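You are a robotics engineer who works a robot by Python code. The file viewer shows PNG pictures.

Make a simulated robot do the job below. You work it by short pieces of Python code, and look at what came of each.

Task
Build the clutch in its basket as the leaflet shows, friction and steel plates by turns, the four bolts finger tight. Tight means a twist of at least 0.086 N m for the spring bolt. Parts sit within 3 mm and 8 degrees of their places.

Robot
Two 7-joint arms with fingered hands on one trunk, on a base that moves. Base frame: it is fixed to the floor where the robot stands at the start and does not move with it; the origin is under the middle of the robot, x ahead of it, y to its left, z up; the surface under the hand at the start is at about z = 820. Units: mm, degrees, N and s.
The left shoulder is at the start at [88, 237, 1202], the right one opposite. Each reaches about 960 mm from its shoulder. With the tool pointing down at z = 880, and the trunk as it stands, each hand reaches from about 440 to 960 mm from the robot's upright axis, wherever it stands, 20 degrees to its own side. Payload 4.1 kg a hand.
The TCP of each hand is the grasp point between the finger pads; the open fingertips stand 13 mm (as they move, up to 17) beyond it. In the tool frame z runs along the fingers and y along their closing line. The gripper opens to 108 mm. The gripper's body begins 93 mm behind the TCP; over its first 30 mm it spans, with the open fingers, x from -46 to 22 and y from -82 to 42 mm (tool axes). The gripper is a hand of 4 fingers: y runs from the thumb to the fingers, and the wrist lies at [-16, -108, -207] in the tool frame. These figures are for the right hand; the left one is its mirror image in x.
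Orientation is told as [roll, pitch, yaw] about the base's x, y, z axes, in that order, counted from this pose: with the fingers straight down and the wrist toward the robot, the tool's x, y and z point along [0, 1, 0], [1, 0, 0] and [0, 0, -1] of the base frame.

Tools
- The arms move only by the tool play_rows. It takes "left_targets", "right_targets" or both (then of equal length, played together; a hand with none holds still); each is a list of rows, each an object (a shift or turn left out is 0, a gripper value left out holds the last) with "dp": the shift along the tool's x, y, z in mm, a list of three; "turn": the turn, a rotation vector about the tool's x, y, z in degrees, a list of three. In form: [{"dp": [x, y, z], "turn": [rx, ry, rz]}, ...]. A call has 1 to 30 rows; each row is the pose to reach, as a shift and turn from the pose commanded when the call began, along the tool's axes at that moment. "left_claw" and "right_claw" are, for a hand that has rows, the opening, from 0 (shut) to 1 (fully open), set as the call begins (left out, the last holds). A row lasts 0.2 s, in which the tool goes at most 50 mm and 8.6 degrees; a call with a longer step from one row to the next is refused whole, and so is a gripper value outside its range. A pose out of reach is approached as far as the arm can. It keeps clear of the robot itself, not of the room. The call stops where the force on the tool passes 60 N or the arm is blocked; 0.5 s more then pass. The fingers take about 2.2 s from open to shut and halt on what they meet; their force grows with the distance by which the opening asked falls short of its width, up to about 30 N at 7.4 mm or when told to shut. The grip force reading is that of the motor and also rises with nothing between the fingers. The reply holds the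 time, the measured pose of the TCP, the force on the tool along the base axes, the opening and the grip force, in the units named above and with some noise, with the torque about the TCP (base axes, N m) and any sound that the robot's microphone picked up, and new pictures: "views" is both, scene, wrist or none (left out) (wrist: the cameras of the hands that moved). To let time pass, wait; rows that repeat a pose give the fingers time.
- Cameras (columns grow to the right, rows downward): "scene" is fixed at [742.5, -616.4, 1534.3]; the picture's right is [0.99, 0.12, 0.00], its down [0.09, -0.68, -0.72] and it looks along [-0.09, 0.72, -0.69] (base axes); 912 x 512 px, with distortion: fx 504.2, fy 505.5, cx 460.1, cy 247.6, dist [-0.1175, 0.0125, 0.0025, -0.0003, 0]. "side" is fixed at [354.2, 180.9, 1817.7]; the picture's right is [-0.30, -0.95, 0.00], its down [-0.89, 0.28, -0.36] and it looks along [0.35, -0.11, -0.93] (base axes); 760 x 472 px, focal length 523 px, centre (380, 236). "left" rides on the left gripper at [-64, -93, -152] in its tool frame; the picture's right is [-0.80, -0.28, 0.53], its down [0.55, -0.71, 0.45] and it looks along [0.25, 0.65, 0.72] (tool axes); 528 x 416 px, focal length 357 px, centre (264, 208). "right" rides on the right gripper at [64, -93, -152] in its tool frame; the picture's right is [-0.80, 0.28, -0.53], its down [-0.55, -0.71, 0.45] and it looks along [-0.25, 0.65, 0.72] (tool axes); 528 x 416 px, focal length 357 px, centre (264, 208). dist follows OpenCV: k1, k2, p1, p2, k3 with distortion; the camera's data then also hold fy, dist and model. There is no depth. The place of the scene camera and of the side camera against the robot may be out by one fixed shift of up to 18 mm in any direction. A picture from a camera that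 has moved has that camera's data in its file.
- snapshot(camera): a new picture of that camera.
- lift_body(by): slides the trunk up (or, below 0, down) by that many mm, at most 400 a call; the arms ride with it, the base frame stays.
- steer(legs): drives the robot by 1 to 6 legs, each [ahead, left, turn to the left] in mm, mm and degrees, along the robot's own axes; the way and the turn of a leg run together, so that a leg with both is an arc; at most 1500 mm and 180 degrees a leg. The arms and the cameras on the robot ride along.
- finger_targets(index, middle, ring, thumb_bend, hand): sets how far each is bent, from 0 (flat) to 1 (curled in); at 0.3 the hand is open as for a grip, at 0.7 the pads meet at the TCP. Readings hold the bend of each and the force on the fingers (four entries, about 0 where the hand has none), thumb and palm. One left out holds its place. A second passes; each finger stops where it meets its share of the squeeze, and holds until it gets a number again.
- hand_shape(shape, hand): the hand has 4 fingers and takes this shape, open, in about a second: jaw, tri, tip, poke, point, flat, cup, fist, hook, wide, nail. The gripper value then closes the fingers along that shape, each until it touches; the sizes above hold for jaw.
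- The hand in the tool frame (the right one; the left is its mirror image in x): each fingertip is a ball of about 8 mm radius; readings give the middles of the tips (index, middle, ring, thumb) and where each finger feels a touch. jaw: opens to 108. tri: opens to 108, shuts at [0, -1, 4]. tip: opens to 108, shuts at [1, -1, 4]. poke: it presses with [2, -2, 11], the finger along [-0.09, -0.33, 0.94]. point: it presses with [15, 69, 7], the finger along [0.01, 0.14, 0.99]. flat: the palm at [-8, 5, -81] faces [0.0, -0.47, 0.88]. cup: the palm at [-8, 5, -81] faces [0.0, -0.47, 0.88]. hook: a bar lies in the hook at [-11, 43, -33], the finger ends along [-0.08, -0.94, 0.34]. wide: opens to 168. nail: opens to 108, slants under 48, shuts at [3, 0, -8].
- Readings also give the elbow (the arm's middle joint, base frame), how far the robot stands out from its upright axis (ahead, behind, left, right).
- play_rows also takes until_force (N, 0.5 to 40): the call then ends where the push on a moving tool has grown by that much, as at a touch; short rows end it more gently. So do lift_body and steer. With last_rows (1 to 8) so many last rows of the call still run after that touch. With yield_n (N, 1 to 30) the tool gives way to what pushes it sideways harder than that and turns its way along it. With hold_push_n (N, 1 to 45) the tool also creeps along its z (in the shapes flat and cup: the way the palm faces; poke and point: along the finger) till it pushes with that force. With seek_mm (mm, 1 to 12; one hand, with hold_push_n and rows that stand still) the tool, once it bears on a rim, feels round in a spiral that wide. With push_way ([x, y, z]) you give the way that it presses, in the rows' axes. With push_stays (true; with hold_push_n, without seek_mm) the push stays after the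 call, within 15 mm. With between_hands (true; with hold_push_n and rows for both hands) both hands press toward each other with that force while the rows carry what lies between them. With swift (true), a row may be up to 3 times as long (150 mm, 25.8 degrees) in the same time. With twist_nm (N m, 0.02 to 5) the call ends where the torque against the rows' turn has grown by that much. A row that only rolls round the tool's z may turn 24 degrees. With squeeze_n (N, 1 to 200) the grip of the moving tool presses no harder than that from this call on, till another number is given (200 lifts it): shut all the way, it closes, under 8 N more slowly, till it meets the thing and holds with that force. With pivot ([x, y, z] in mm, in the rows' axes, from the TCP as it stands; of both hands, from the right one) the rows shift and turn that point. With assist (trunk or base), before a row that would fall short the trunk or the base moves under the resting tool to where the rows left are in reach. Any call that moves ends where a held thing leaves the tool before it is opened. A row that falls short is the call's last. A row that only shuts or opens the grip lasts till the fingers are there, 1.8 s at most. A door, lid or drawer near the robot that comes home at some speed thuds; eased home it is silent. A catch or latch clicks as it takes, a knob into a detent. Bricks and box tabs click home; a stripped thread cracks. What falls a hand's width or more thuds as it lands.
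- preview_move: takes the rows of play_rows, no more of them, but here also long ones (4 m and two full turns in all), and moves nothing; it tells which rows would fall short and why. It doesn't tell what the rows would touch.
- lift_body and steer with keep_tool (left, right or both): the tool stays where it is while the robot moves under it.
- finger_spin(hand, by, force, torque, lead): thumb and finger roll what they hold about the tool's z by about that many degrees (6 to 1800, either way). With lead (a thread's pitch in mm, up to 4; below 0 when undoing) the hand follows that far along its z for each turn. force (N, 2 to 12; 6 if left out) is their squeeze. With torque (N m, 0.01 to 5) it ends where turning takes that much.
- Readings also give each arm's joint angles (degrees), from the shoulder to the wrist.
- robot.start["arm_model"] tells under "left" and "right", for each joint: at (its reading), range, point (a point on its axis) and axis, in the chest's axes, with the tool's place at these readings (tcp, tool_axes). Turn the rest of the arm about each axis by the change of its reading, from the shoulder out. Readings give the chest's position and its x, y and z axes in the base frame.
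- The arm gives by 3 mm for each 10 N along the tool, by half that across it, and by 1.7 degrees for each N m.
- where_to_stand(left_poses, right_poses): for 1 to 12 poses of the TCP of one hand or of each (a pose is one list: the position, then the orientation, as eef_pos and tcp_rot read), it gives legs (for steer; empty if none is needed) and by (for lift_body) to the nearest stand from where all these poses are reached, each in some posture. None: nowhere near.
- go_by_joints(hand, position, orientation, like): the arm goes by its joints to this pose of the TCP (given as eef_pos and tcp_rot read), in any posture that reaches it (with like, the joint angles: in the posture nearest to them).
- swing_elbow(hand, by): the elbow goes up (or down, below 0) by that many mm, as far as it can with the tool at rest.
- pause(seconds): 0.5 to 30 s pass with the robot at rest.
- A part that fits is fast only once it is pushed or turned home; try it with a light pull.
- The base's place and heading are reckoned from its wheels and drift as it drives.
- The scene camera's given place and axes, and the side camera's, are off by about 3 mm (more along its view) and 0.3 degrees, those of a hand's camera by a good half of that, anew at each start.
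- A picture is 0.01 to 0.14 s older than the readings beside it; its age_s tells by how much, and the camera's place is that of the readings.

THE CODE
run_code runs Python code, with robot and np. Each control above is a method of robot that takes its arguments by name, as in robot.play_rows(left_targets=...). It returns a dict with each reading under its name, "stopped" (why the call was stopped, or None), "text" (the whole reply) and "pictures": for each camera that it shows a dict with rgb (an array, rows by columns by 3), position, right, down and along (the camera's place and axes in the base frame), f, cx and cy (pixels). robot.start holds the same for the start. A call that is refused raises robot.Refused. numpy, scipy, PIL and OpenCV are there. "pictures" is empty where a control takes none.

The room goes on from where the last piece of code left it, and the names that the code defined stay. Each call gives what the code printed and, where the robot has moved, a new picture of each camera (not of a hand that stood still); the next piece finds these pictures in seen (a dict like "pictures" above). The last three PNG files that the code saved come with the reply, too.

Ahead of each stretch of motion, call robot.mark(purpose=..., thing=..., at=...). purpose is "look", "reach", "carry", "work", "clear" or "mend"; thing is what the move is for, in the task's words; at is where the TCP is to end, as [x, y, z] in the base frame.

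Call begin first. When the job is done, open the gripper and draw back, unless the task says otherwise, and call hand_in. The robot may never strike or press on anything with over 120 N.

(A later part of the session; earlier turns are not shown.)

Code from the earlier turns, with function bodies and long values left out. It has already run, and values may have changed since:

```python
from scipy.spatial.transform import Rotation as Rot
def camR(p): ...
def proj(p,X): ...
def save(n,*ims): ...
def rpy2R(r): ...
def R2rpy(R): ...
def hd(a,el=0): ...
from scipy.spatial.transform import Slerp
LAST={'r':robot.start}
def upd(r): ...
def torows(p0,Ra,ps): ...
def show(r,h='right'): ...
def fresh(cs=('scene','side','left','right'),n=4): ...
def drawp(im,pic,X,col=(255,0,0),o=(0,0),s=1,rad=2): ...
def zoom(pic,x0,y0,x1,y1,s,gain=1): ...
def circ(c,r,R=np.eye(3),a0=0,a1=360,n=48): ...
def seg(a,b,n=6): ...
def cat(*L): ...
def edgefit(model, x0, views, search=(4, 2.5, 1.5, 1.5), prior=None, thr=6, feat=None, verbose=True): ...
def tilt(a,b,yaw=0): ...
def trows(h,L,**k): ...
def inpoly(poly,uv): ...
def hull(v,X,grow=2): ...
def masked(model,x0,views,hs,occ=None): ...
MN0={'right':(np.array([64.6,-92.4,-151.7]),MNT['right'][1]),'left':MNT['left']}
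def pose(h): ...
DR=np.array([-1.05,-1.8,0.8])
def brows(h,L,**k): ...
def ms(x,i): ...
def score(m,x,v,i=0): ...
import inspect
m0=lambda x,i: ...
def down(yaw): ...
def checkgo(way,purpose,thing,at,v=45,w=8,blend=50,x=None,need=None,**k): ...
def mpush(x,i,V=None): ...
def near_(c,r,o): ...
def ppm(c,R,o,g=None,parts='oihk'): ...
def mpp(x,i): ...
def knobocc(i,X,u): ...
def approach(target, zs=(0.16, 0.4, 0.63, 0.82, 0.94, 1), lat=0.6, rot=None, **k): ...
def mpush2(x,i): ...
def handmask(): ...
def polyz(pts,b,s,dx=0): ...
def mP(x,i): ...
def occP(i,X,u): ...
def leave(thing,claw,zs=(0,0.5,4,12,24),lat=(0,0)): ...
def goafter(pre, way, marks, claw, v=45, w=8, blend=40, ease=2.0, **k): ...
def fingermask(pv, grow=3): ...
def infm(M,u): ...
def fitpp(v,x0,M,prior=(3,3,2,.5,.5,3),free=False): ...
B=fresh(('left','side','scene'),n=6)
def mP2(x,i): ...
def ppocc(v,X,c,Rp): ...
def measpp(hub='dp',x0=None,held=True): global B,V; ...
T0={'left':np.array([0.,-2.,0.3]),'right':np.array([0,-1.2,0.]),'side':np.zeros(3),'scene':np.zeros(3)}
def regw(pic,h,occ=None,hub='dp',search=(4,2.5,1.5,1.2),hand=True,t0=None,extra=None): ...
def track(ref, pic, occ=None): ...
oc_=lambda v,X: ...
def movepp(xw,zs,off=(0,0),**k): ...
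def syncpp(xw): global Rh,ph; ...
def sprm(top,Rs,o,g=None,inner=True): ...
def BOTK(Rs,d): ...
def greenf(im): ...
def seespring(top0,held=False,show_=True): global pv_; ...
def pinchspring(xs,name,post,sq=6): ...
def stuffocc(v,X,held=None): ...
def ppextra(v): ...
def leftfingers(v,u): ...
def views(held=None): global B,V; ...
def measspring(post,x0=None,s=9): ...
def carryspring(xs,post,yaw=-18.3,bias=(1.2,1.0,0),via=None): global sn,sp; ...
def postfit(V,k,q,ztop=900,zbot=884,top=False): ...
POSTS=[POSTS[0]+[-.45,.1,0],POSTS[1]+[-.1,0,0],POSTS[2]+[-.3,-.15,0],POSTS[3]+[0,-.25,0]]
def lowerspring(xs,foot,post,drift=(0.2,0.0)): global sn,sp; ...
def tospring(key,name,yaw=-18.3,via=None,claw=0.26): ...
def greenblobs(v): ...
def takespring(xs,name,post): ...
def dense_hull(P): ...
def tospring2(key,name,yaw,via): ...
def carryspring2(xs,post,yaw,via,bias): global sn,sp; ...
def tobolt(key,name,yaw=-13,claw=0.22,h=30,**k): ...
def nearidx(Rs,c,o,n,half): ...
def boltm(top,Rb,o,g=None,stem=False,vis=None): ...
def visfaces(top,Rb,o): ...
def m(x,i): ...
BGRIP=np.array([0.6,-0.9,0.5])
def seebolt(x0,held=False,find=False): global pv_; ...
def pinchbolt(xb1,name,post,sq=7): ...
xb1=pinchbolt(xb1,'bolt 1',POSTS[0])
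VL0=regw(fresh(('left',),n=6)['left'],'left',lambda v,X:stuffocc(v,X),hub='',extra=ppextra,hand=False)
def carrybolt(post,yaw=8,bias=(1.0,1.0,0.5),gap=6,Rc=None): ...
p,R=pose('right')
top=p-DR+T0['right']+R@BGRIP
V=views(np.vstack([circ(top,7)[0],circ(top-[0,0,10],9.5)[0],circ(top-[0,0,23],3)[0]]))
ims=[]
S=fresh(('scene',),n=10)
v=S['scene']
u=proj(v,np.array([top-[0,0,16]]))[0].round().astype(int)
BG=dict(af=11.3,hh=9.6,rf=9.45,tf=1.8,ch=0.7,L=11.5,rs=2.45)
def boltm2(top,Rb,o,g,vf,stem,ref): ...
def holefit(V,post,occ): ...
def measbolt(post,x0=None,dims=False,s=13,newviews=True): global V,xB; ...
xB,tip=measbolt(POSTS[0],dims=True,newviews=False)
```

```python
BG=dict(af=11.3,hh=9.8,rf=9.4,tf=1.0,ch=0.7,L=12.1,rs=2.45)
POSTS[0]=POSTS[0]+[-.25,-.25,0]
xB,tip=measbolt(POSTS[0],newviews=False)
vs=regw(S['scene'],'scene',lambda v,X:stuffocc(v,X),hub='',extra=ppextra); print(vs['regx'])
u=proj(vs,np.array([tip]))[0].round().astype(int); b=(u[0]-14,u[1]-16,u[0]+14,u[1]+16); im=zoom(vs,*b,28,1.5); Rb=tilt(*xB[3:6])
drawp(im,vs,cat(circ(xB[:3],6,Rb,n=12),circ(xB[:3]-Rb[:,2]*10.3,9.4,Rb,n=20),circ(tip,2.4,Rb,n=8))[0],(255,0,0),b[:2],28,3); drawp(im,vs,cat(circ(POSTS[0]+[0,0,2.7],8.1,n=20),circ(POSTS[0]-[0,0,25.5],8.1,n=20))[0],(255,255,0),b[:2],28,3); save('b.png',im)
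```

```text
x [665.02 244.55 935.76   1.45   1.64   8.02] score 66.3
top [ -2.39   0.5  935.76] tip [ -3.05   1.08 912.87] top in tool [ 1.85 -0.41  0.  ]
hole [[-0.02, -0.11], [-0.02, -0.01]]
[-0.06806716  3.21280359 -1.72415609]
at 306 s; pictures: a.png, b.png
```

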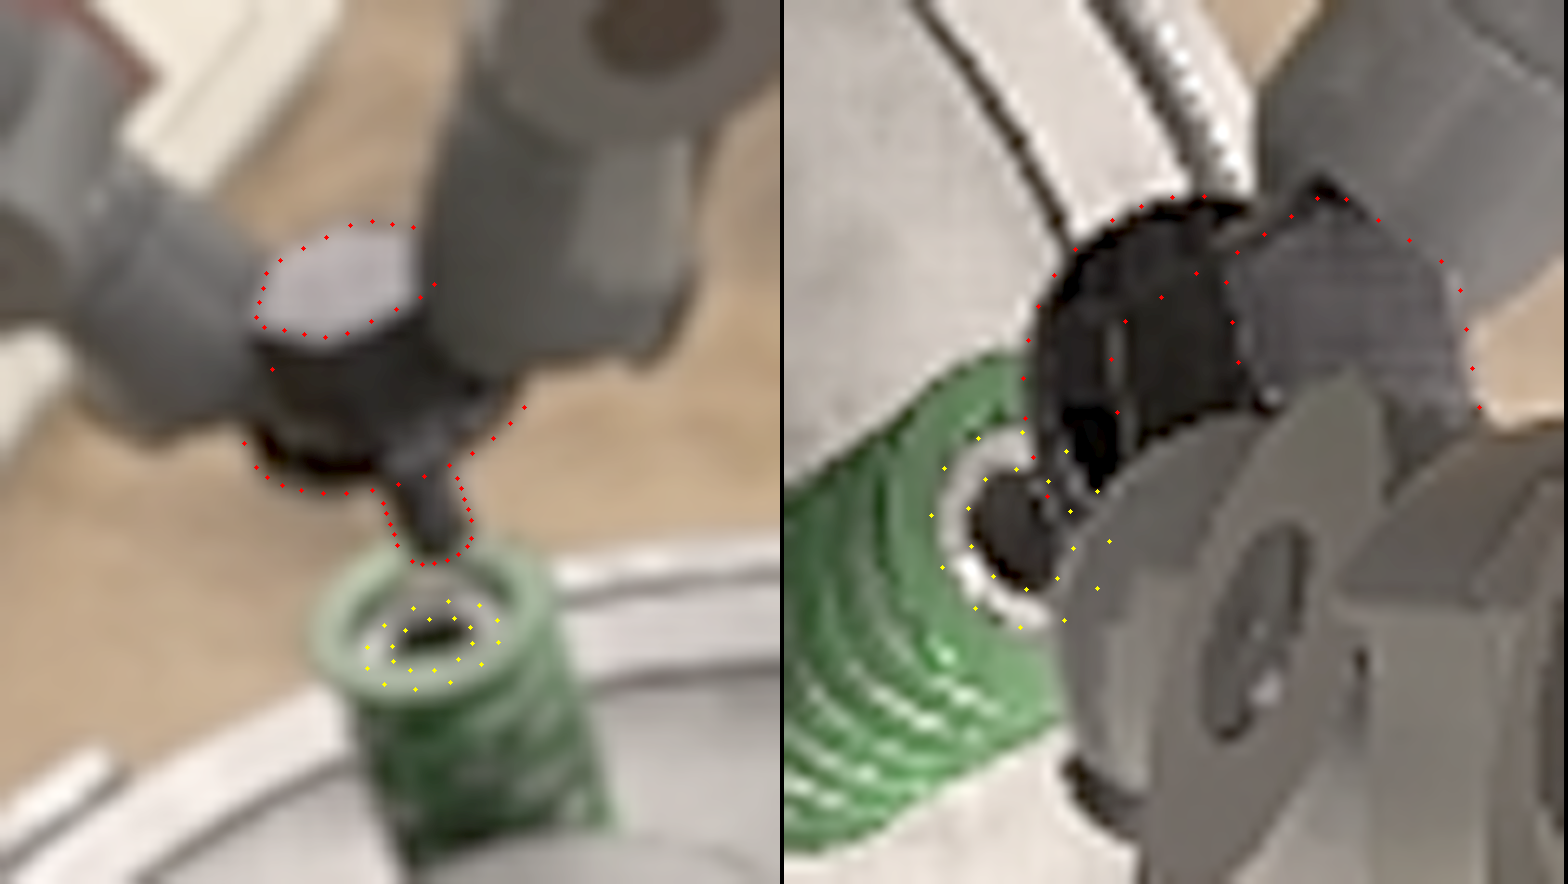

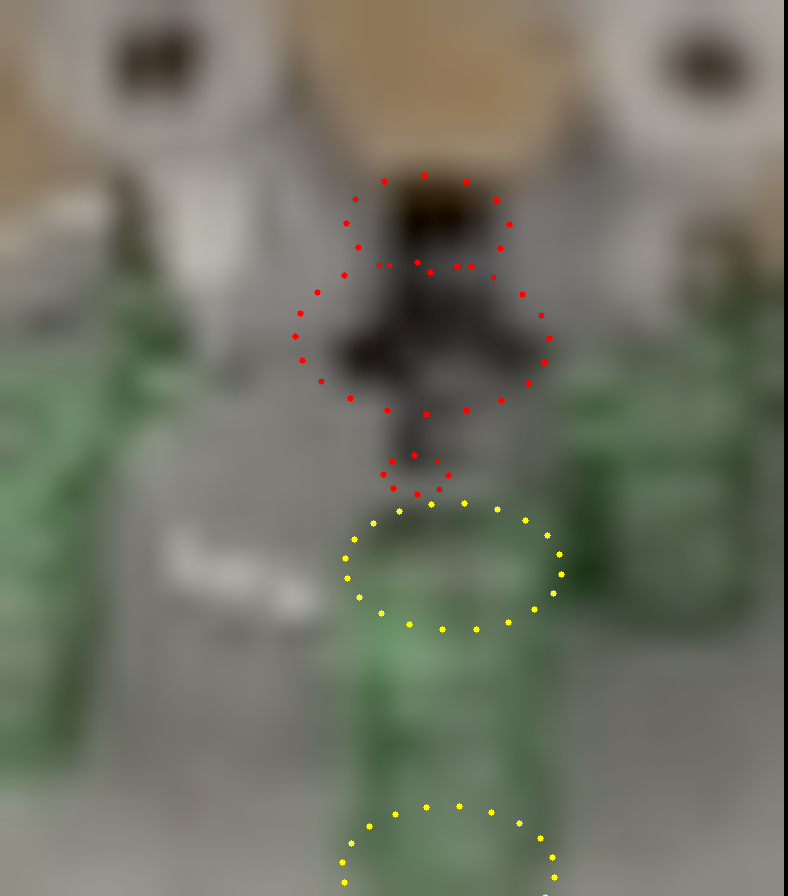

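```python
def movebolt(xB,tip,post,zs,off=(0,0),upright=1.0,**k):
    p,R=pose('right'); n=tilt(*xB[3:6])[:,2]; dR=Rot.from_rotvec(np.cross(n,[0,0,1])*upright).as_matrix(); pw=p-DR+V[1]['regx']; sh=p-pw
    L=[(np.r_[post[:2]+off,z_]+dR@(pw-tip)+sh,dR@R) for z_ in zs]
    r=upd(robot.play_rows(right_targets=torows(p,R,L),**k)); show(r); p2,R2=pose('right'); print('moved',(p2-p).round(2))
    dR2=R2@R.T; top2=p2+dR2@(xB[:3]+sh-p)-sh; n2=dR2@n; return np.r_[top2,np.degrees(-n2[1]),np.degrees(n2[0]),xB[5]+R2rpy(R2)[2]-R2rpy(R)[2]]
x0=movebolt(xB,tip,POSTS[0],[911.5,908.5,906,904.6],upright=0.8,until_force=2)
xB,tip=measbolt(POSTS[0],x0)
```

```text
t 307.0 stop None | right [669.7, 242.2, 929.8] [-1.2, -1.3, 7.9] F [-0.5, -0.1, 0.4] M [0.01, -0.03, 0.01] w 7.5 gf 7.4 [6.3, 0.0, 0.1, 0.0, 6.2, 0.1]
    ["right joints allow a turn about the tool's z of: [90.0, -50.0]"]
moved [ 4.44 -0.42 -7.15]
reg [[-0.4, -2.8, 0.3], [-1.3, -1.3, 0.0]] [252, 252]
x [669.34 244.79 928.21  -1.52   0.1    4.43] score 58.4
top [  1.93   0.75 928.21] tip [  1.89   0.14 905.31] top in tool [ 2.28 -0.37  0.35]
at 307 s; pictures: scene, right, side, a.png
```

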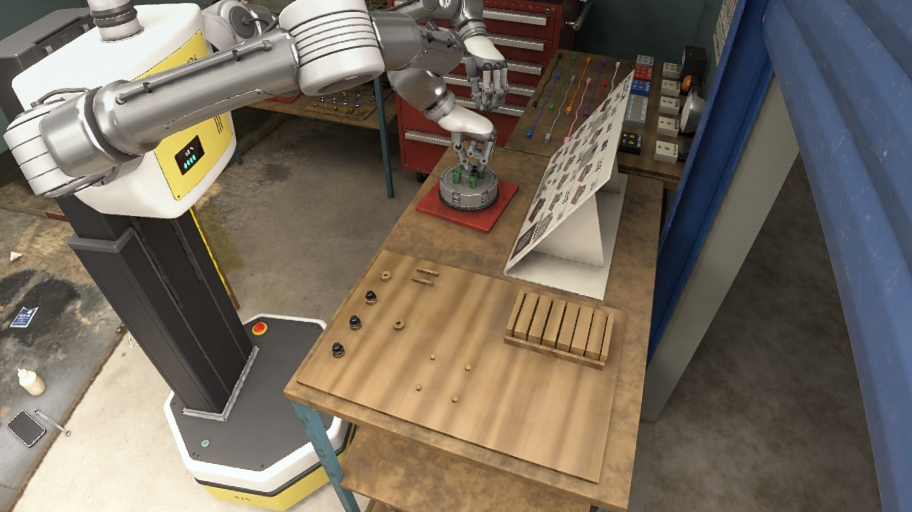

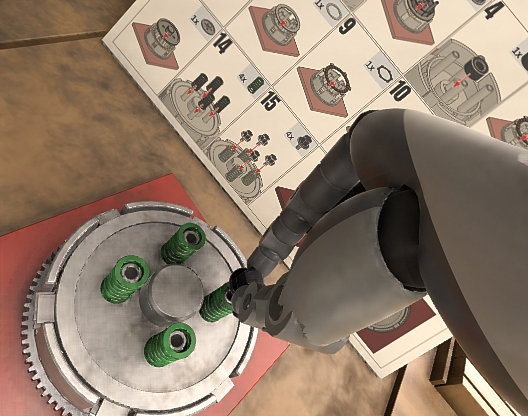

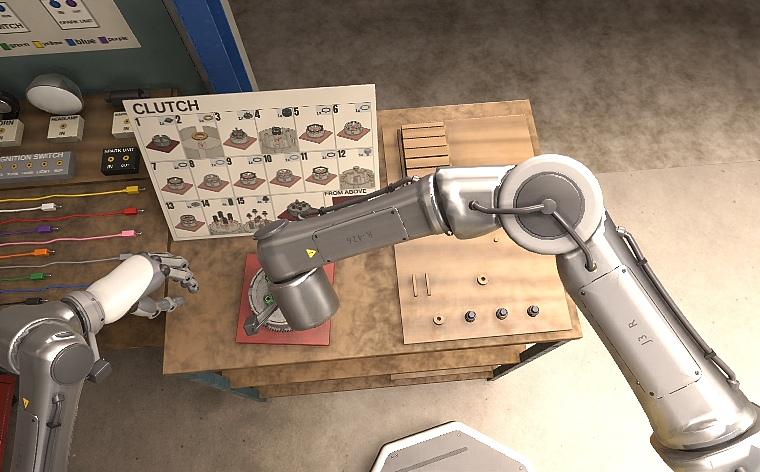

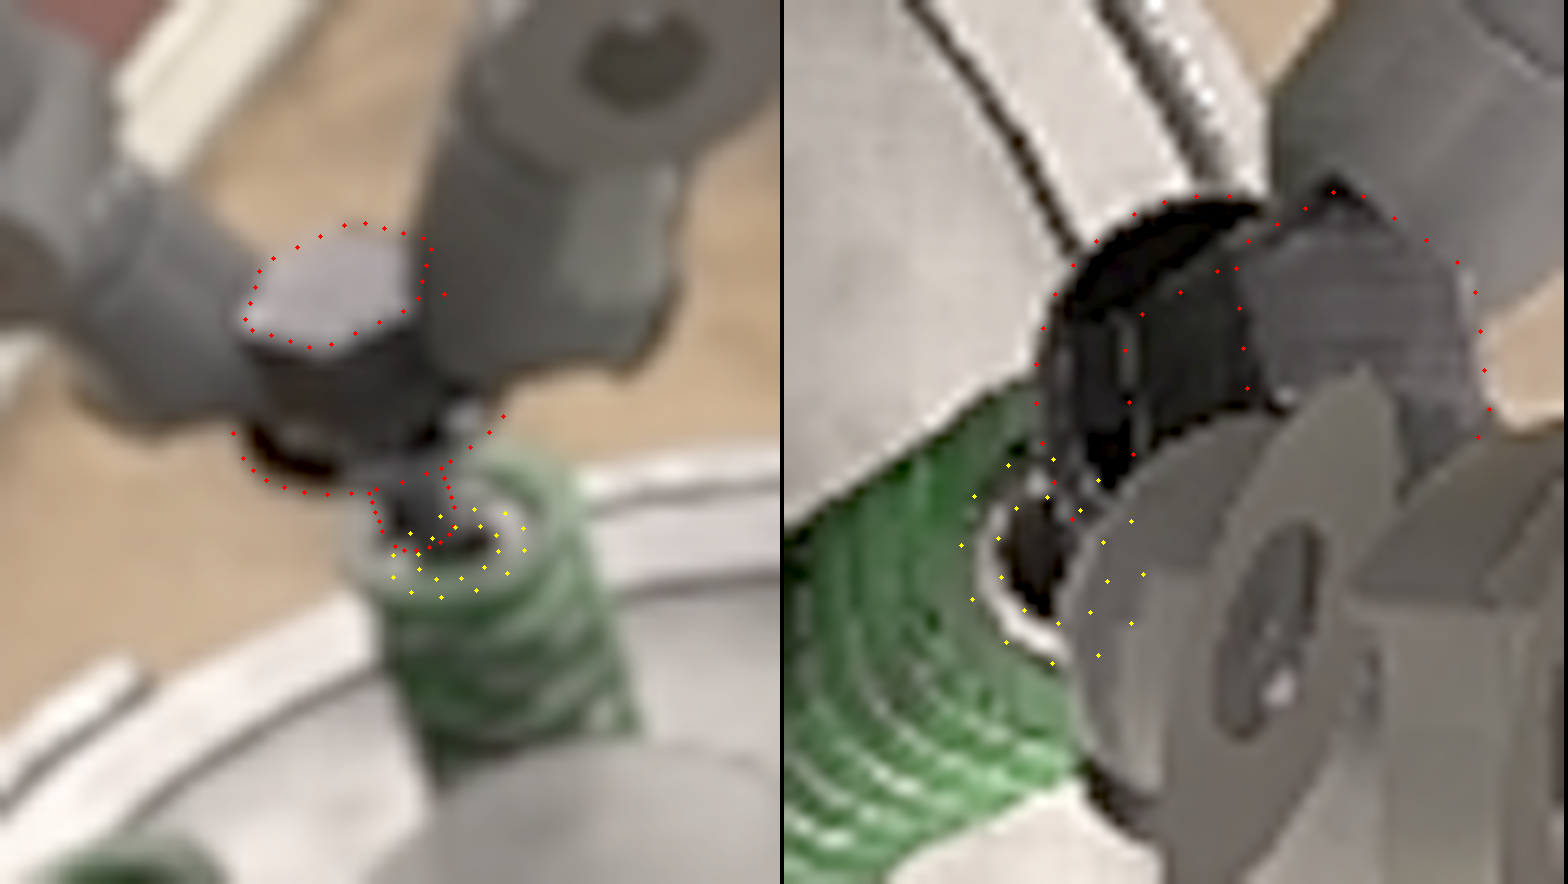

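```python
x0=movebolt(xB,tip,POSTS[0],[905.3,904.8,903.8,902.5,901,899.5,898,896.5,895],off=(0.1,-0.2),upright=0,until_force=2)
print(x0)
xB,tip=measbolt(POSTS[0],x0)
```

```text
t 309.1 stop stopped in row 8 (right hand): the force on the tool changed by as much as was asked; the commanded pose now lies on the row's line, as far along as the tool got | right [668.4, 240.8, 923.9] [-1.2, -1.3, 8.0] F [-0.2, 0.1, -0.6] M [0.04, 0.0, 0.0] w 7.9 gf 6.8 [6.2, 0.0, 0.0, 0.0, 6.5, 0.1]
    ["right joints allow a turn about the tool's z of: [90.0, -50.0]", "stopped in row 8 (right hand): the force on the tool changed by as much as was asked; the commanded pose now lies on the row's line, as far along as the tool got"]
moved [-1.84 -0.87 -6.24]
[667.50412472 243.9223687  921.97348357  -1.43751977   0.04369815   4.40294327]
reg [[-0.6, -2.6, 0.2], [-0.4, -2.0, -0.0]] [248, 245]
x [667.66 243.59 921.46   1.96   1.7    5.7 ] score 62.2
top [  0.25  -0.46 921.46] tip [ -0.43   0.33 898.59] top in tool [ 2.77 -0.99  0.77]
at 309 s; pictures: scene, right, side, a.png
```

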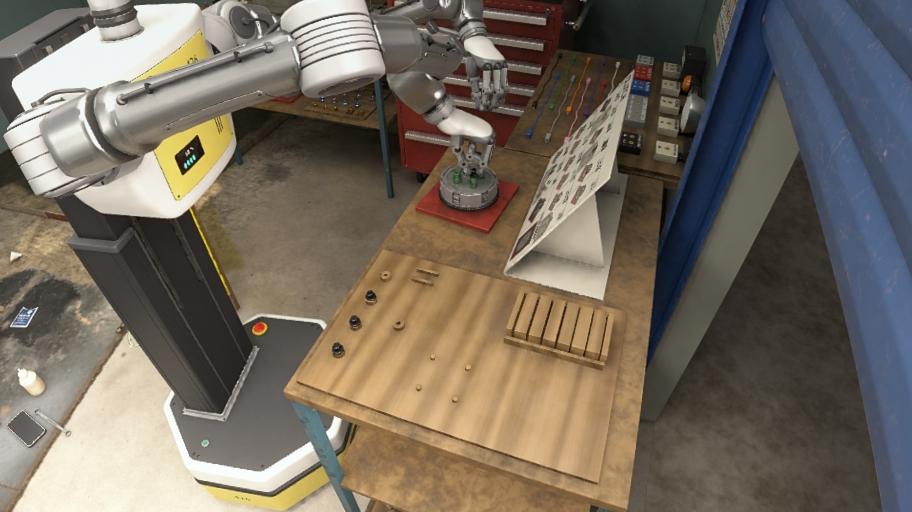

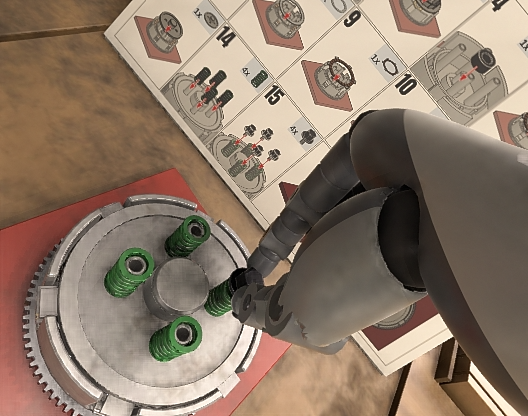

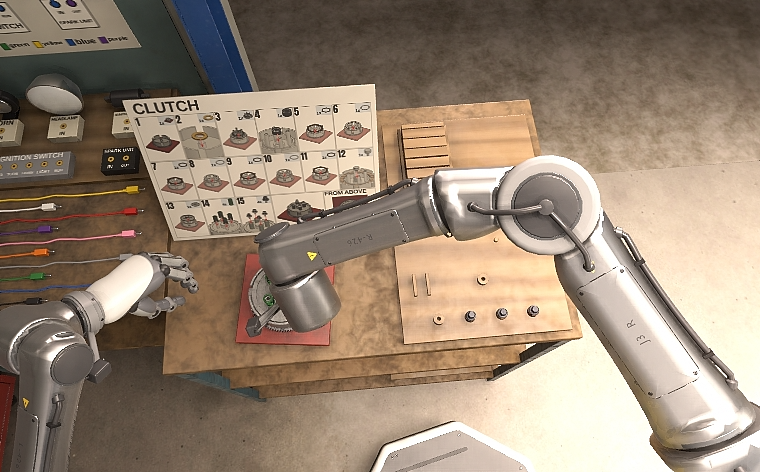

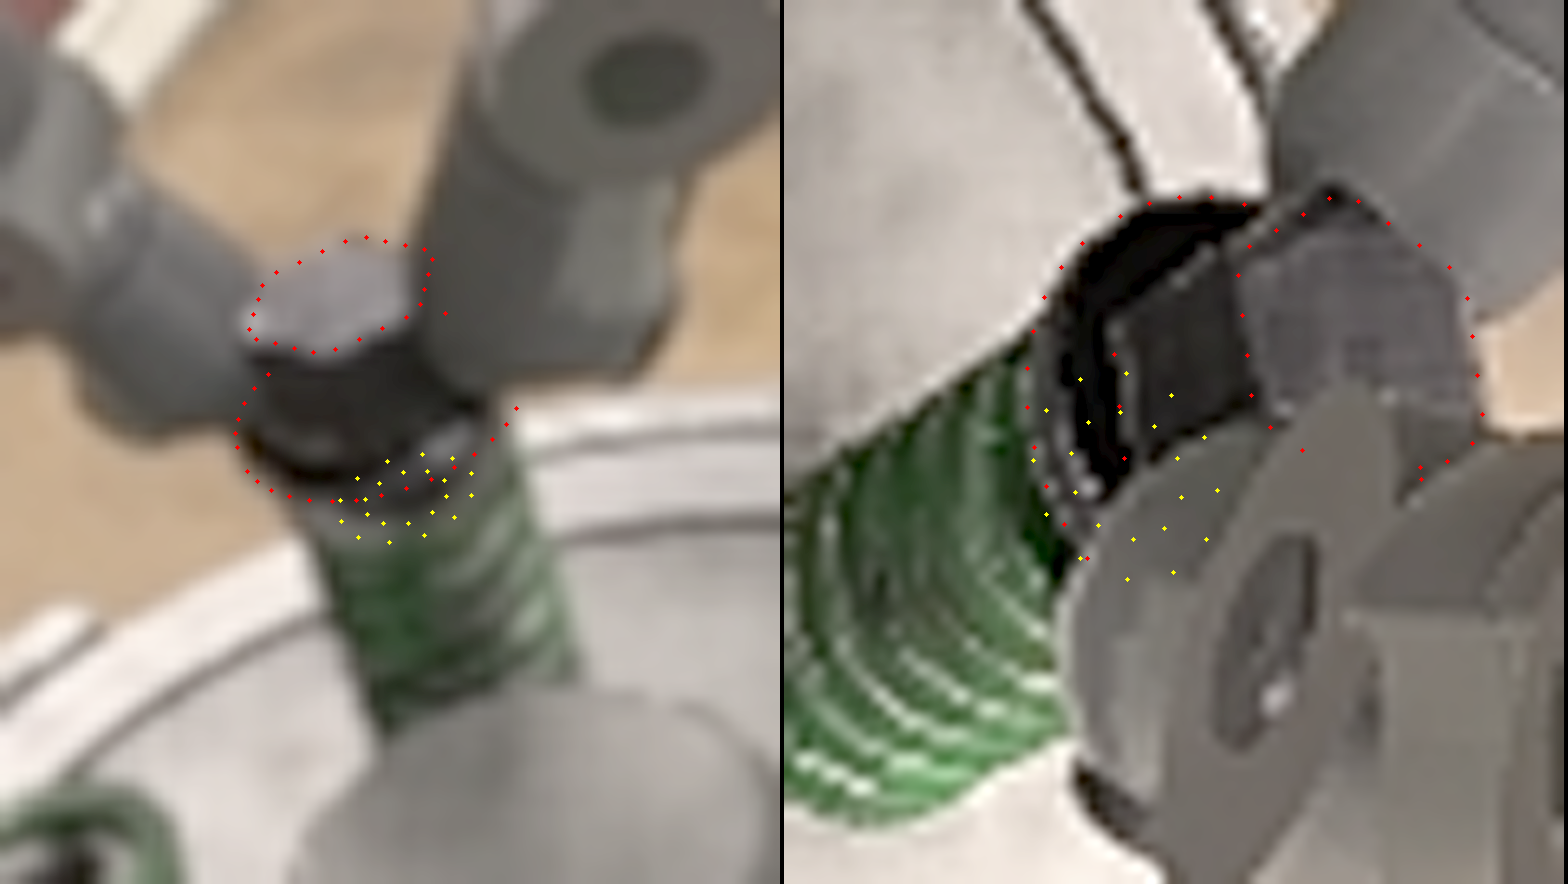

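```python
robot.mark(purpose='work',thing='bolt 1',at=(pose('right')[0]-[0,0,5]).round(1).tolist())
p0,R0=pose('right'); z0=xB[2]
r=upd(robot.finger_spin(hand='right',by=360,force=6,torque=0.1,lead=1.0)); show(r); print(r['right_fingertips'])
p,R=pose('right'); print('moved',(p-p0).round(2))
def boltz(post,z0,yaws=range(0,60,10),s=13):
    # bolt standing on the post's axis: fit its height and the turn of its head
    global V,xB
    top=np.r_[post[:2],z0]; V=views(np.vstack([circ(top,7)[0],circ(top-[0,0,10],9.5)[0],circ(top-[0,0,15],3)[0]])); p,R=pose('right'); FM=fingermask(B['right'],0); best=None
    th=p-DR+V[1]['regx']+R@np.array(LAST['r']['right_fingertips'][3]); ix=p-DR+V[1]['regx']+R@np.array(LAST['r']['right_fingertips'][0])
    def oc(i,X,u):
        if i==1: return infm(FM[1:],u)|(infm(FM[:1],u)&(X[:,2]<z0-3))
        b=inpoly(hull(V[0],np.vstack([circ(th+R@[0,-1,5],7.5,R)[0],circ(th+R@[0,-5,-12],9,R)[0]]),0),u)
        return b|inpoly(hull(V[0],np.vstack([circ(ix+R@[0,1,4],5,R)[0],circ(ix+R@[0,3,-2],6,R)[0]]),0),u)&(X[:,2]<z0-3)
    for yw in yaws:
        for dz in (-2,0,2):
            x0=np.r_[post[:2],z0+dz,yw]; ref=(x0[:3].copy(),tilt(0,0,yw)); vf=[visfaces(*ref,v['position']) for v in V]
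            m=lambda x,i,vf=vf,ref=ref:boltm2(np.r_[post[:2],x[0]],tilt(0,0,x[1]),V[i]['position'],BG,vf[i],False,ref)
            mm=masked(m,x0[2:],V,['x','x'],oc); x=edgefit(mm,x0[2:],V,search=(2.5,1.5,1.2),prior=(3,8),verbose=False); sc_=score(mm,x,V[0],0)+score(mm,x,V[1],1)
            if best is None or sc_>best[0]: best=(sc_,x,mm)
    sc_,x,mm=best; print('top z %.2f  flange underside %.2f  yaw %.1f  score %.1f'%(x[0],x[0]-10.8,x[1]%60,sc_),'top in tool',(R.T@(np.r_[post[:2],x[0]]-(p-DR+V[1]['regx']))).round(2))
    ims=[]
    for i,v in enumerate(V):
        u=proj(v,np.array([np.r_[post[:2],x[0]-10]]))[0].round().astype(int); b=(u[0]-30,u[1]-34,u[0]+30,u[1]+34); im=zoom(v,*b,s,1.6)
        drawp(im,v,mm(x,i)[0],(255,0,0),b[:2],s,2); ims.append(im)
    save('a.png',*ims); return x
zb=boltz(POSTS[0],z0-1)
```

```text
t 355.7 stop None | right [669.0, 245.6, 923.1] [0.4, -1.4, -51.2] F [0.4, -0.2, 0.2] M [0.01, -0.02, -0.02] w 18.2 gf 0.0 [0.0, 0.0, 0.1, 0.0, 0.0, 0.1]
    ['fingers rolled: 360.0', 'strokes: 6']
[[-0.2, 16.5, 4.2], [-9.0, -5.8, -53.0], [-27.5, -8.0, -59.9], [0.2, -17.0, 2.8]]
moved [4.91 3.23 0.96]
reg [[-0.8, -2.7, 0.4], [-1.9, -3.0, -1.0]] [248, 251]
top z 920.82  flange underside 910.02  yaw 59.7  score 70.8 top in tool [-3.12 -4.06  1.37]
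at 356 s; pictures: scene, right, side, a.png
```

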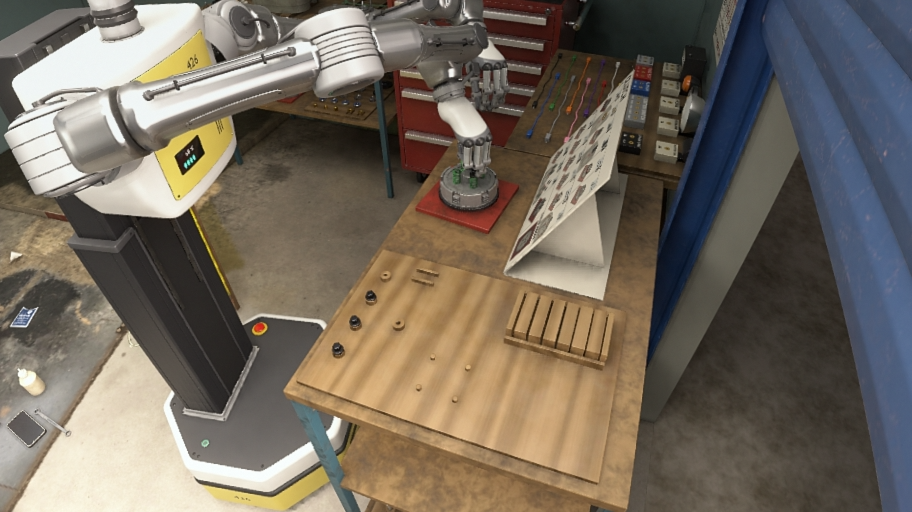

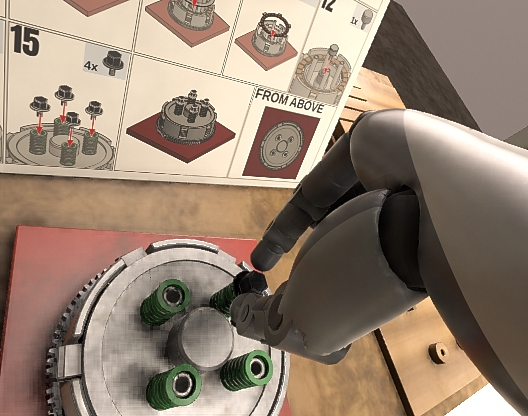

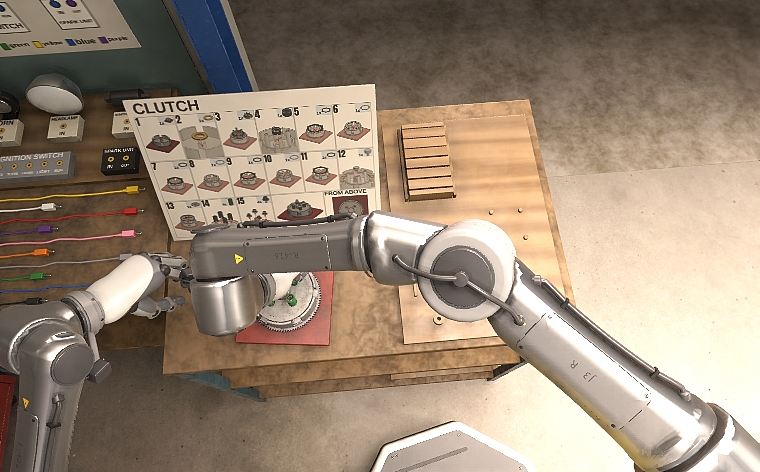

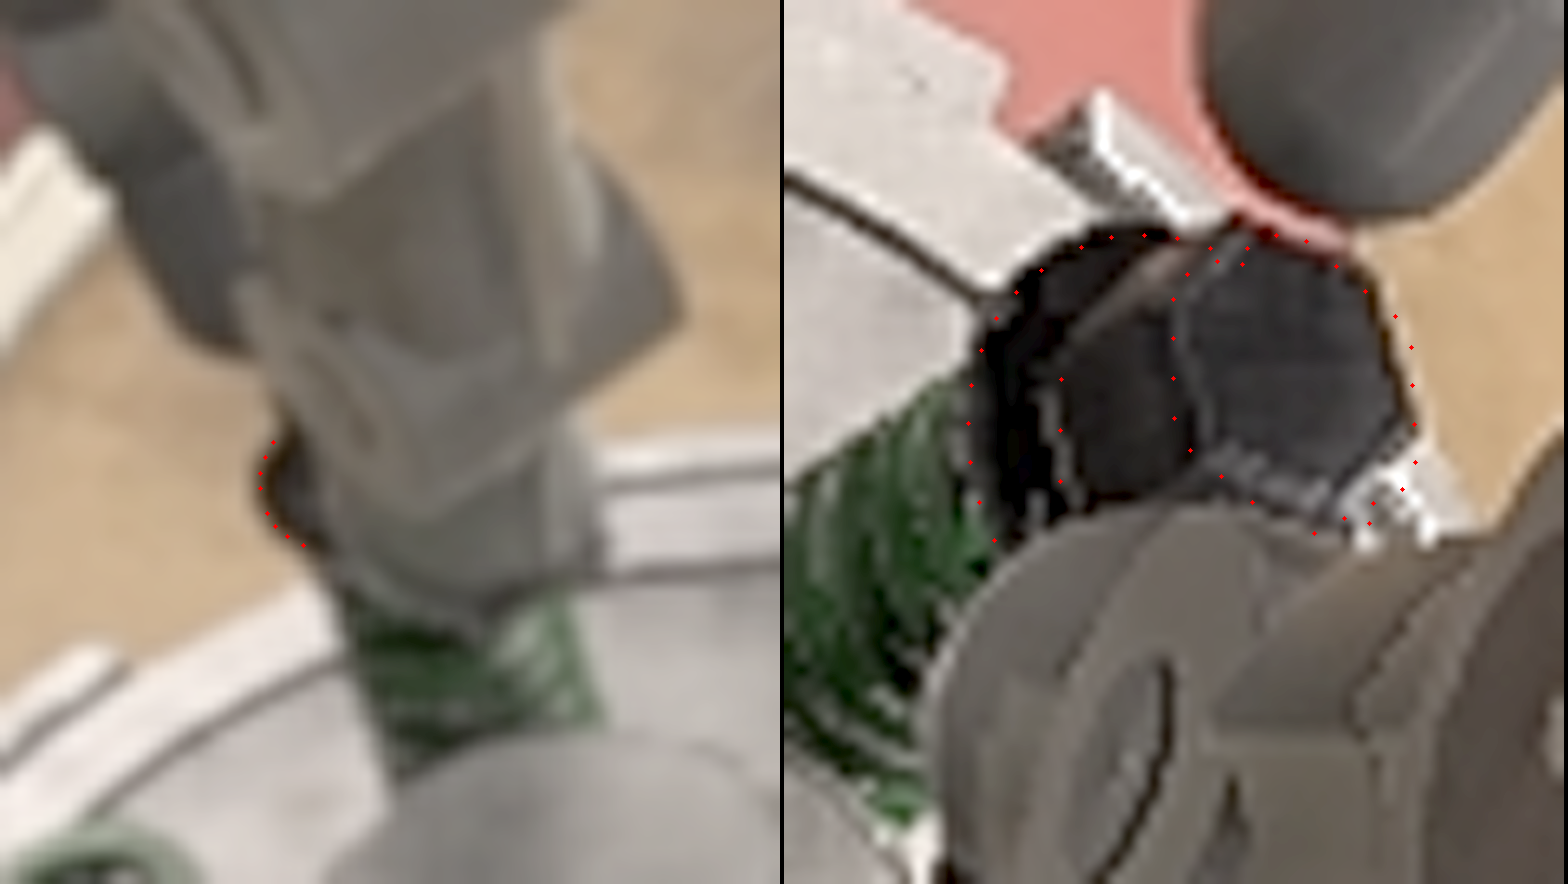

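```python
print(r['text']); print({k:v for k,v in r.items() if k not in('text','pictures') and not k.startswith(('left','right'))})
for i in range(3):
    pc=robot.snapshot(camera='right')['pictures']['right']; u,_,vt=np.linalg.svd(camR(pc).T@MN0['right'][1]); Rc=u@vt; print((np.array(pc['position'])-Rc@MN0['right'][0]).round(1),np.round(R2rpy(Rc),1),pc.get('age_s'))
print(pose('right')[0])
print(robot.finger_spin.__doc__)
print(robot.start['text'][:3000])
```

```text
t: 355.7
left_eef_pos: [671.2, 413.4, 981.8]
left_tcp_rot: [-10.0, -14.1, -48.5]
left_contact_force: [-1.0, -0.6, 0.5]
left_mean force: [-0.42, 0.02, -0.01]
left_moment: [0.02, 0.02, 0.01]
left_grip_width: 9.8
left_finger_force: 0.1
left_shape: jaw
left_bend: [0.66, 0.66, 0.66, 0.66]
left_finger forces: [0.0, 0.0, 0.0, 0.0, 0.1, 0.0]
left_fingertips: [[-8.7, 12.3, 4.4], [10.0, 12.6, 5.1], [27.0, 14.7, -0.3], [0.2, -14.0, 2.3]]
left_joint angles: [23.1, 64.7, -4.2, 110.1, 98.5, -68.7, -16.3]
left_elbow: [284.8, 635.5, 1049.5]
right_eef_pos: [669.0, 245.6, 923.1]
right_tcp_rot: [0.4, -1.4, -51.2]
right_contact_force: [0.4, -0.2, 0.2]
right_mean force: [0.05, -0.39, 0.17]
right_moment: [0.01, -0.02, -0.02]
right_grip_width: 18.2
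right_finger_force: 0.0
right_shape: tip
right_bend: [0.63, 0.94, 0.95, 0.63]
right_finger forces: [0.0, 0.0, 0.1, 0.0, 0.0, 0.1]
right_fingertips: [[-0.2, 16.5, 4.2], [-9.0, -5.8, -53.0], [-27.5, -8.0, -59.9], [0.2, -17.0, 2.8]]
right_joint angles: [108.0, -4.4, -100.9, 50.5, -92.6, 92.3, -54.9]
right_elbow: [492.6, 21.7, 1257.1]
trunk travel left (down, up): [-687.0, 253.0]
robot x, y, heading: [77.1, 59.9, 0.1]
stands out: [657.0, 289.0, 660.0, 318.0]
chest position: [80.6, 64.4, 1178.9]
chest axes: [[1.0, 0.001, -0.004], [-0.001, 1.0, -0.003], [0.004, 0.003, 1.0]]
fingers rolled: 360.0
strokes: 6
{'stopped': None, 't': 355.7, 'trunk travel left (down, up)': [-687.0, 253.0], 'robot x, y, heading': [77.1, 59.9, 0.1], 'stands out': [657.0, 289.0, 660.0, 318.0], 'chest position': [80.6, 64.4, 1178.9], 'chest axes': [[1.0, 0.001, -0.004], [-0.001, 1.0, -0.003], [0.004, 0.003, 1.0]], 'fingers rolled': 360.0, 'strokes': 6}
[669.6 244.7 923.2] [  1.5   0.1 -59.2] 0.023
[669.6 244.7 923.2] [  1.5   0.1 -59.2] 0.023
[669.6 244.7 923.2] [  1.5   0.1 -59.2] 0.023
[673.30158369 244.43163846 924.09422221]
None
t: 0.0
left_eef_pos: [601.5, 306.1, 1149.3]
left_tcp_rot: [0.0, 0.1, 0.1]
left_contact_force: [0.4, -0.3, -0.5]
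left_moment: [0.06, -0.03, 0.01]
left_grip_width: 107.6
left_finger_force: 0.1
left_shape: jaw
left_bend: [0.3, 0.3, 0.3, 0.3]
left_finger forces: [0.0, 0.1, 0.0, 0.0, 0.1, 0.1]
left_fingertips: [[-8.9, 61.3, 4.0], [10.1, 61.6, 4.1], [27.8, 62.4, -0.1], [7.4, -61.2, 1.1]]
left_joint angles: [54.8, 68.1, -23.8, 126.6, 67.0, -99.2, 57.9]
left_elbow: [313.2, 546.7, 1173.0]
right_eef_pos: [655.3, -250.9, 1122.5]
right_tcp_rot: [0.1, 0.1, -0.1]
right_contact_force: [-0.5, 0.5, 0.5]
right_moment: [-0.02, -0.01, -0.02]
right_grip_width: 107.7
right_finger_force: 0.1
right_shape: jaw
right_bend: [0.3, 0.3, 0.3, 0.3]
right_finger forces: [0.1, 0.0, 0.0, 0.0, 0.1, 0.0]
right_fingertips: [[8.9, 61.0, 4.3], [-10.2, 61.4, 3.9], [-28.4, 62.6, -0.4], [-7.0, -60.8, 1.7]]
right_joint angles: [69.7, 65.2, -38.9, 98.2, -112.9, 87.7, -137.6]
right_elbow: [353.1, -514.0, 1217.9]
trunk travel left (down, up): [-700.0, 240.0]
robot x, y, heading: [-2.1, -1.6, -0.2]
stands out: [738.0, 289.0, 629.0, 597.0]
chest position: [5.6, 0.1, 1193.5]
chest axes: [[1.0, 0.0, -0.0042], [0.0, 1.0, -0.0001], [0.0042, 0.0001, 1.0]]
at 356 s; pictures: none, as the robot has not moved
```

```python
s=robot.snapshot(camera='right'); print(s.keys(), s['text'][:300])
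def campose(h='right'):
    pc=robot.snapshot(camera=h)['pictures'][h]; u,_,vt=np.linalg.svd(camR(pc).T@MN0[h][1]); Rc=u@vt; return np.array(pc['position'])-Rc@MN0[h][0],Rc
r=upd(robot.pause(seconds=0.5)); show(r); print(r['right_fingertips'],r['right_joint angles'],r['chest position'],campose()[0],pose('right')[0])
zb=boltz(POSTS[0],920.8)
```

```text
dict_keys(['stopped', 'text', 'taken', 'pictures']) taken
t 356.2 stop None | right [669.0, 245.6, 923.1] [0.4, -1.4, -51.2] F [-0.1, -0.5, -0.3] M [-0.01, -0.03, 0.01] w 18.2 gf 0.0 [0.1, 0.0, 0.0, 0.0, 0.0, 0.0]
[[-0.2, 16.5, 4.2], [-9.3, -4.2, -51.4], [-27.5, -8.0, -59.9], [0.2, -17.0, 2.8]] [108.0, -4.4, -100.9, 50.5, -92.6, 92.3, -54.9] [80.6, 64.4, 1178.9] [669.55856024 244.6884302  923.21056318] [673.30186356 244.43299119 924.09319382]
reg [[-0.7, -2.7, 0.4], [-1.9, -3.0, -0.9]] [248, 251]
top z 920.78  flange underside 909.98  yaw 58.6  score 69.2 top in tool [-3.15 -4.08  1.45]
at 356 s; pictures: scene, side, a.png
```

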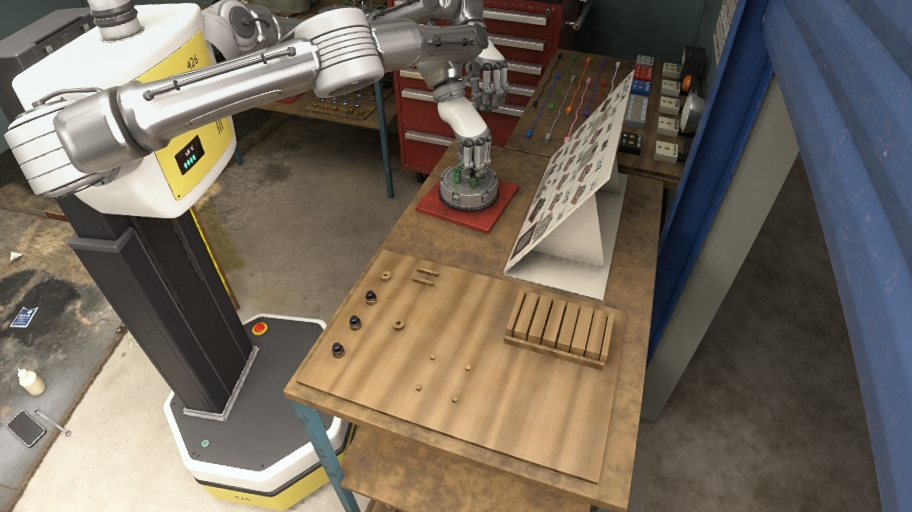

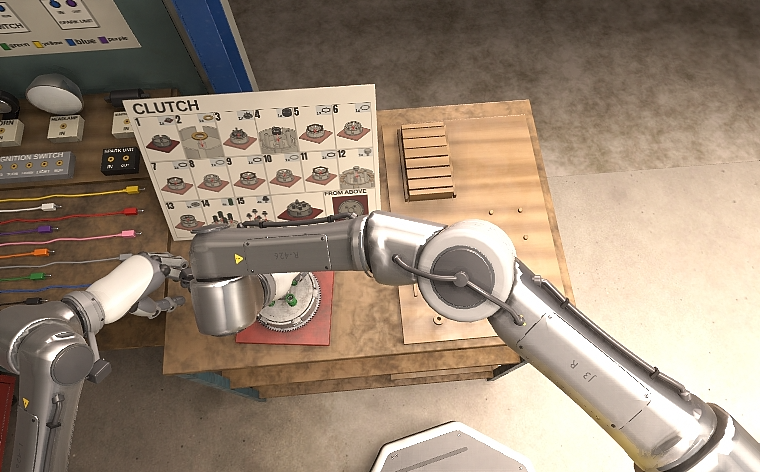

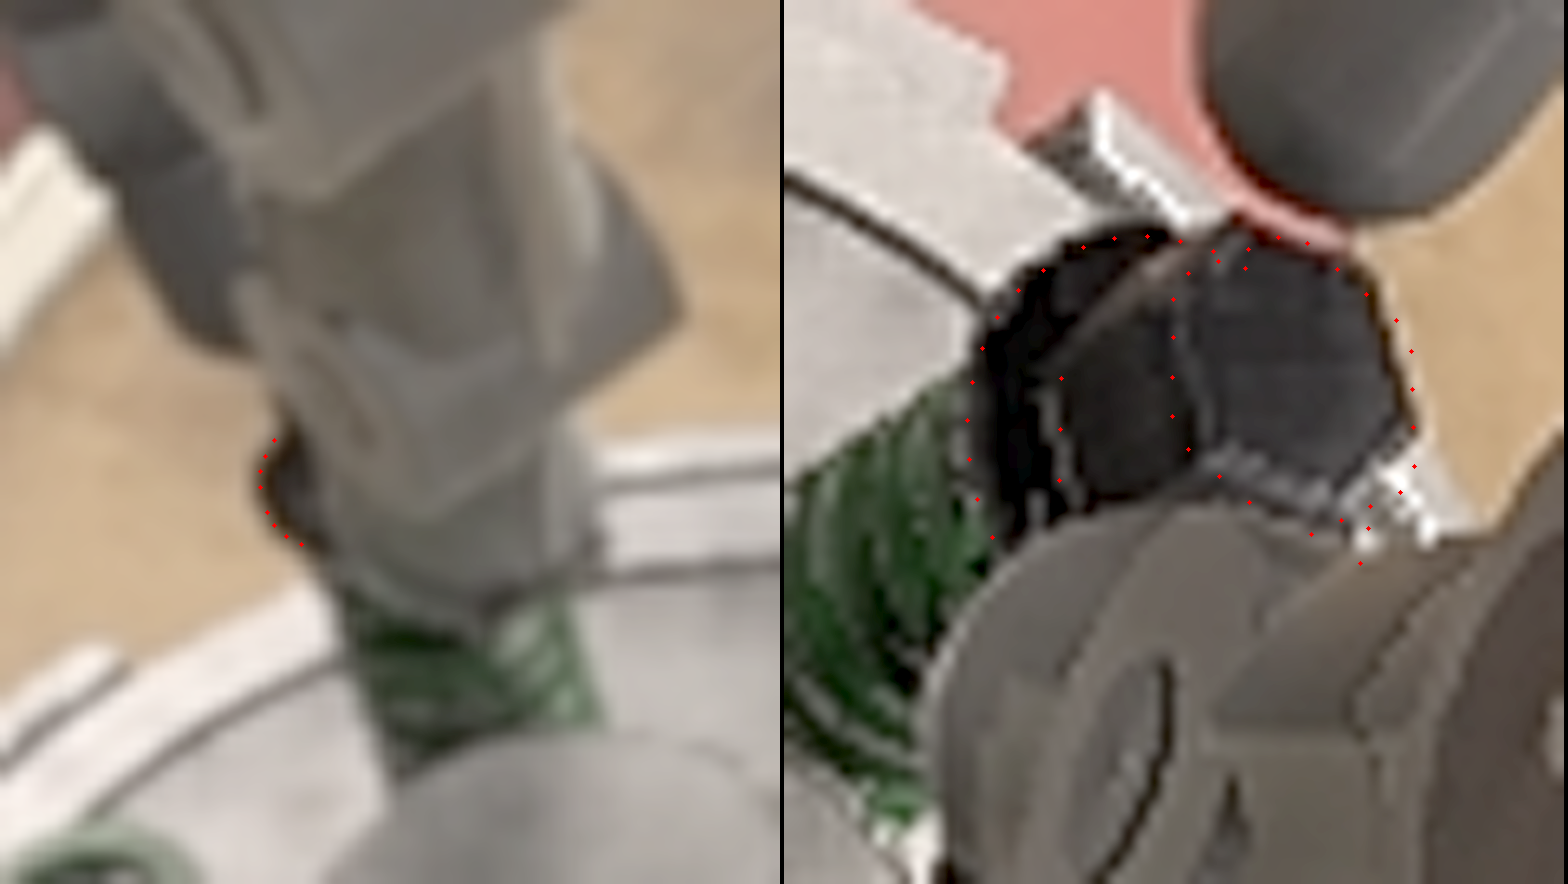

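```python
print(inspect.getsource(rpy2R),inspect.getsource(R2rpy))
R0=np.array([[0,1,0],[1,0,0],[0,0,-1.]]).T
LAST.pop('_f_right',None); LAST.pop('_f_left',None)
print(R2rpy(campose()[1]),pose('right')[0],R2rpy(pose('right')[1]))
zb=boltz(POSTS[0],920.8,yaws=range(0,60,8))
p,R=pose('right'); xx=seebolt(np.r_[POSTS[0][:2]+(DR-V[1]['regx'])[:2],zb[0]+(DR-V[1]['regx'])[2],0,0,8],held=True); print(xx[:3]-DR+V[1]['regx']-POSTS[0]*[1,1,0])
```

```text
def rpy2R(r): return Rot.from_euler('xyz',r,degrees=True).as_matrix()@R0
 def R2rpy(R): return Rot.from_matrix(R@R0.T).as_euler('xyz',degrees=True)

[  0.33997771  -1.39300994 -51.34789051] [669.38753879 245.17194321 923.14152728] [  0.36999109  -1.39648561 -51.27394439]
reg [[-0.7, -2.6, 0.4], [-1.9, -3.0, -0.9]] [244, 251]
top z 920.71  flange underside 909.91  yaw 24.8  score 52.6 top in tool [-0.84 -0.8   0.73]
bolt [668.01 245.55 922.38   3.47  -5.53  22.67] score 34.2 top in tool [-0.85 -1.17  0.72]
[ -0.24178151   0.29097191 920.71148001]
at 356 s; pictures: a.png
```

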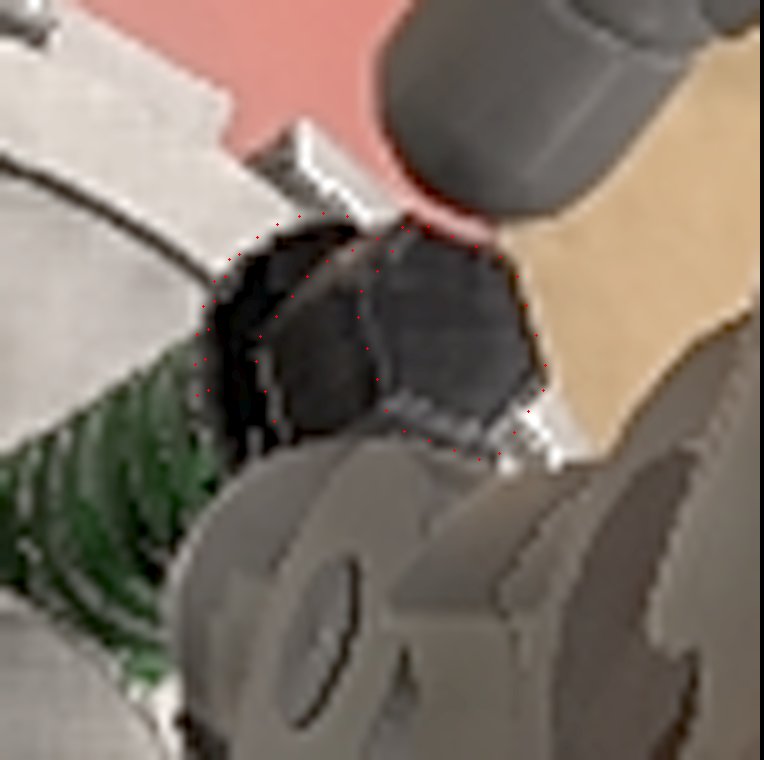

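```python
def turnto(post,ztop,yaw,claw=None,step=13,dz=0,**k):
    # about the post's axis, ending upright with the head at its place in the tool
    p,R=pose('right'); sh=DR-V[1]['regx']; Rg=down(yaw); pe=np.r_[post[:2],ztop]+sh-Rg@BGRIP; ang=np.degrees(Rot.from_matrix(R.T@Rg).magnitude()); N=max(2,int(np.ceil(ang/8.3)))
    sl=Slerp([0,1],Rot.from_matrix([R,Rg])); L=[(p+(pe-p)*(i+1)/N,sl((i+1)/N).as_matrix()) for i in range(N)]
    a=dict(right_targets=torows(p,R,L)); a.update(k)
    if claw is not None: a['right_claw']=claw
    r=upd(robot.play_rows(**a)); show(r); return r
BGRIP=np.array([0.8,-0.8,0.6])
r=turnto(POSTS[0],920.7,23,claw=0.21)
zb=boltz(POSTS[0],920.7,yaws=(16,24,32))
```

```text
t 358.3 stop None | right [668.3, 244.3, 922.6] [-0.2, -0.1, 23.0] F [-0.6, 0.0, 0.7] M [0.0, 0.01, 0.0] w 23.1 gf 0.0 [0.1, 0.1, 0.0, 0.0, 0.0, 0.0]
    ["right joints allow a turn about the tool's z of: [100.0, -40.0]"]
reg [[-0.1, -1.2, 0.8], [-1.6, -0.9, -0.0]] [248, 236]
top z 922.18  flange underside 911.38  yaw 28.6  score 57.7 top in tool [-0.04 -0.99 -0.25]
at 358 s; pictures: scene, right, side, a.png
```

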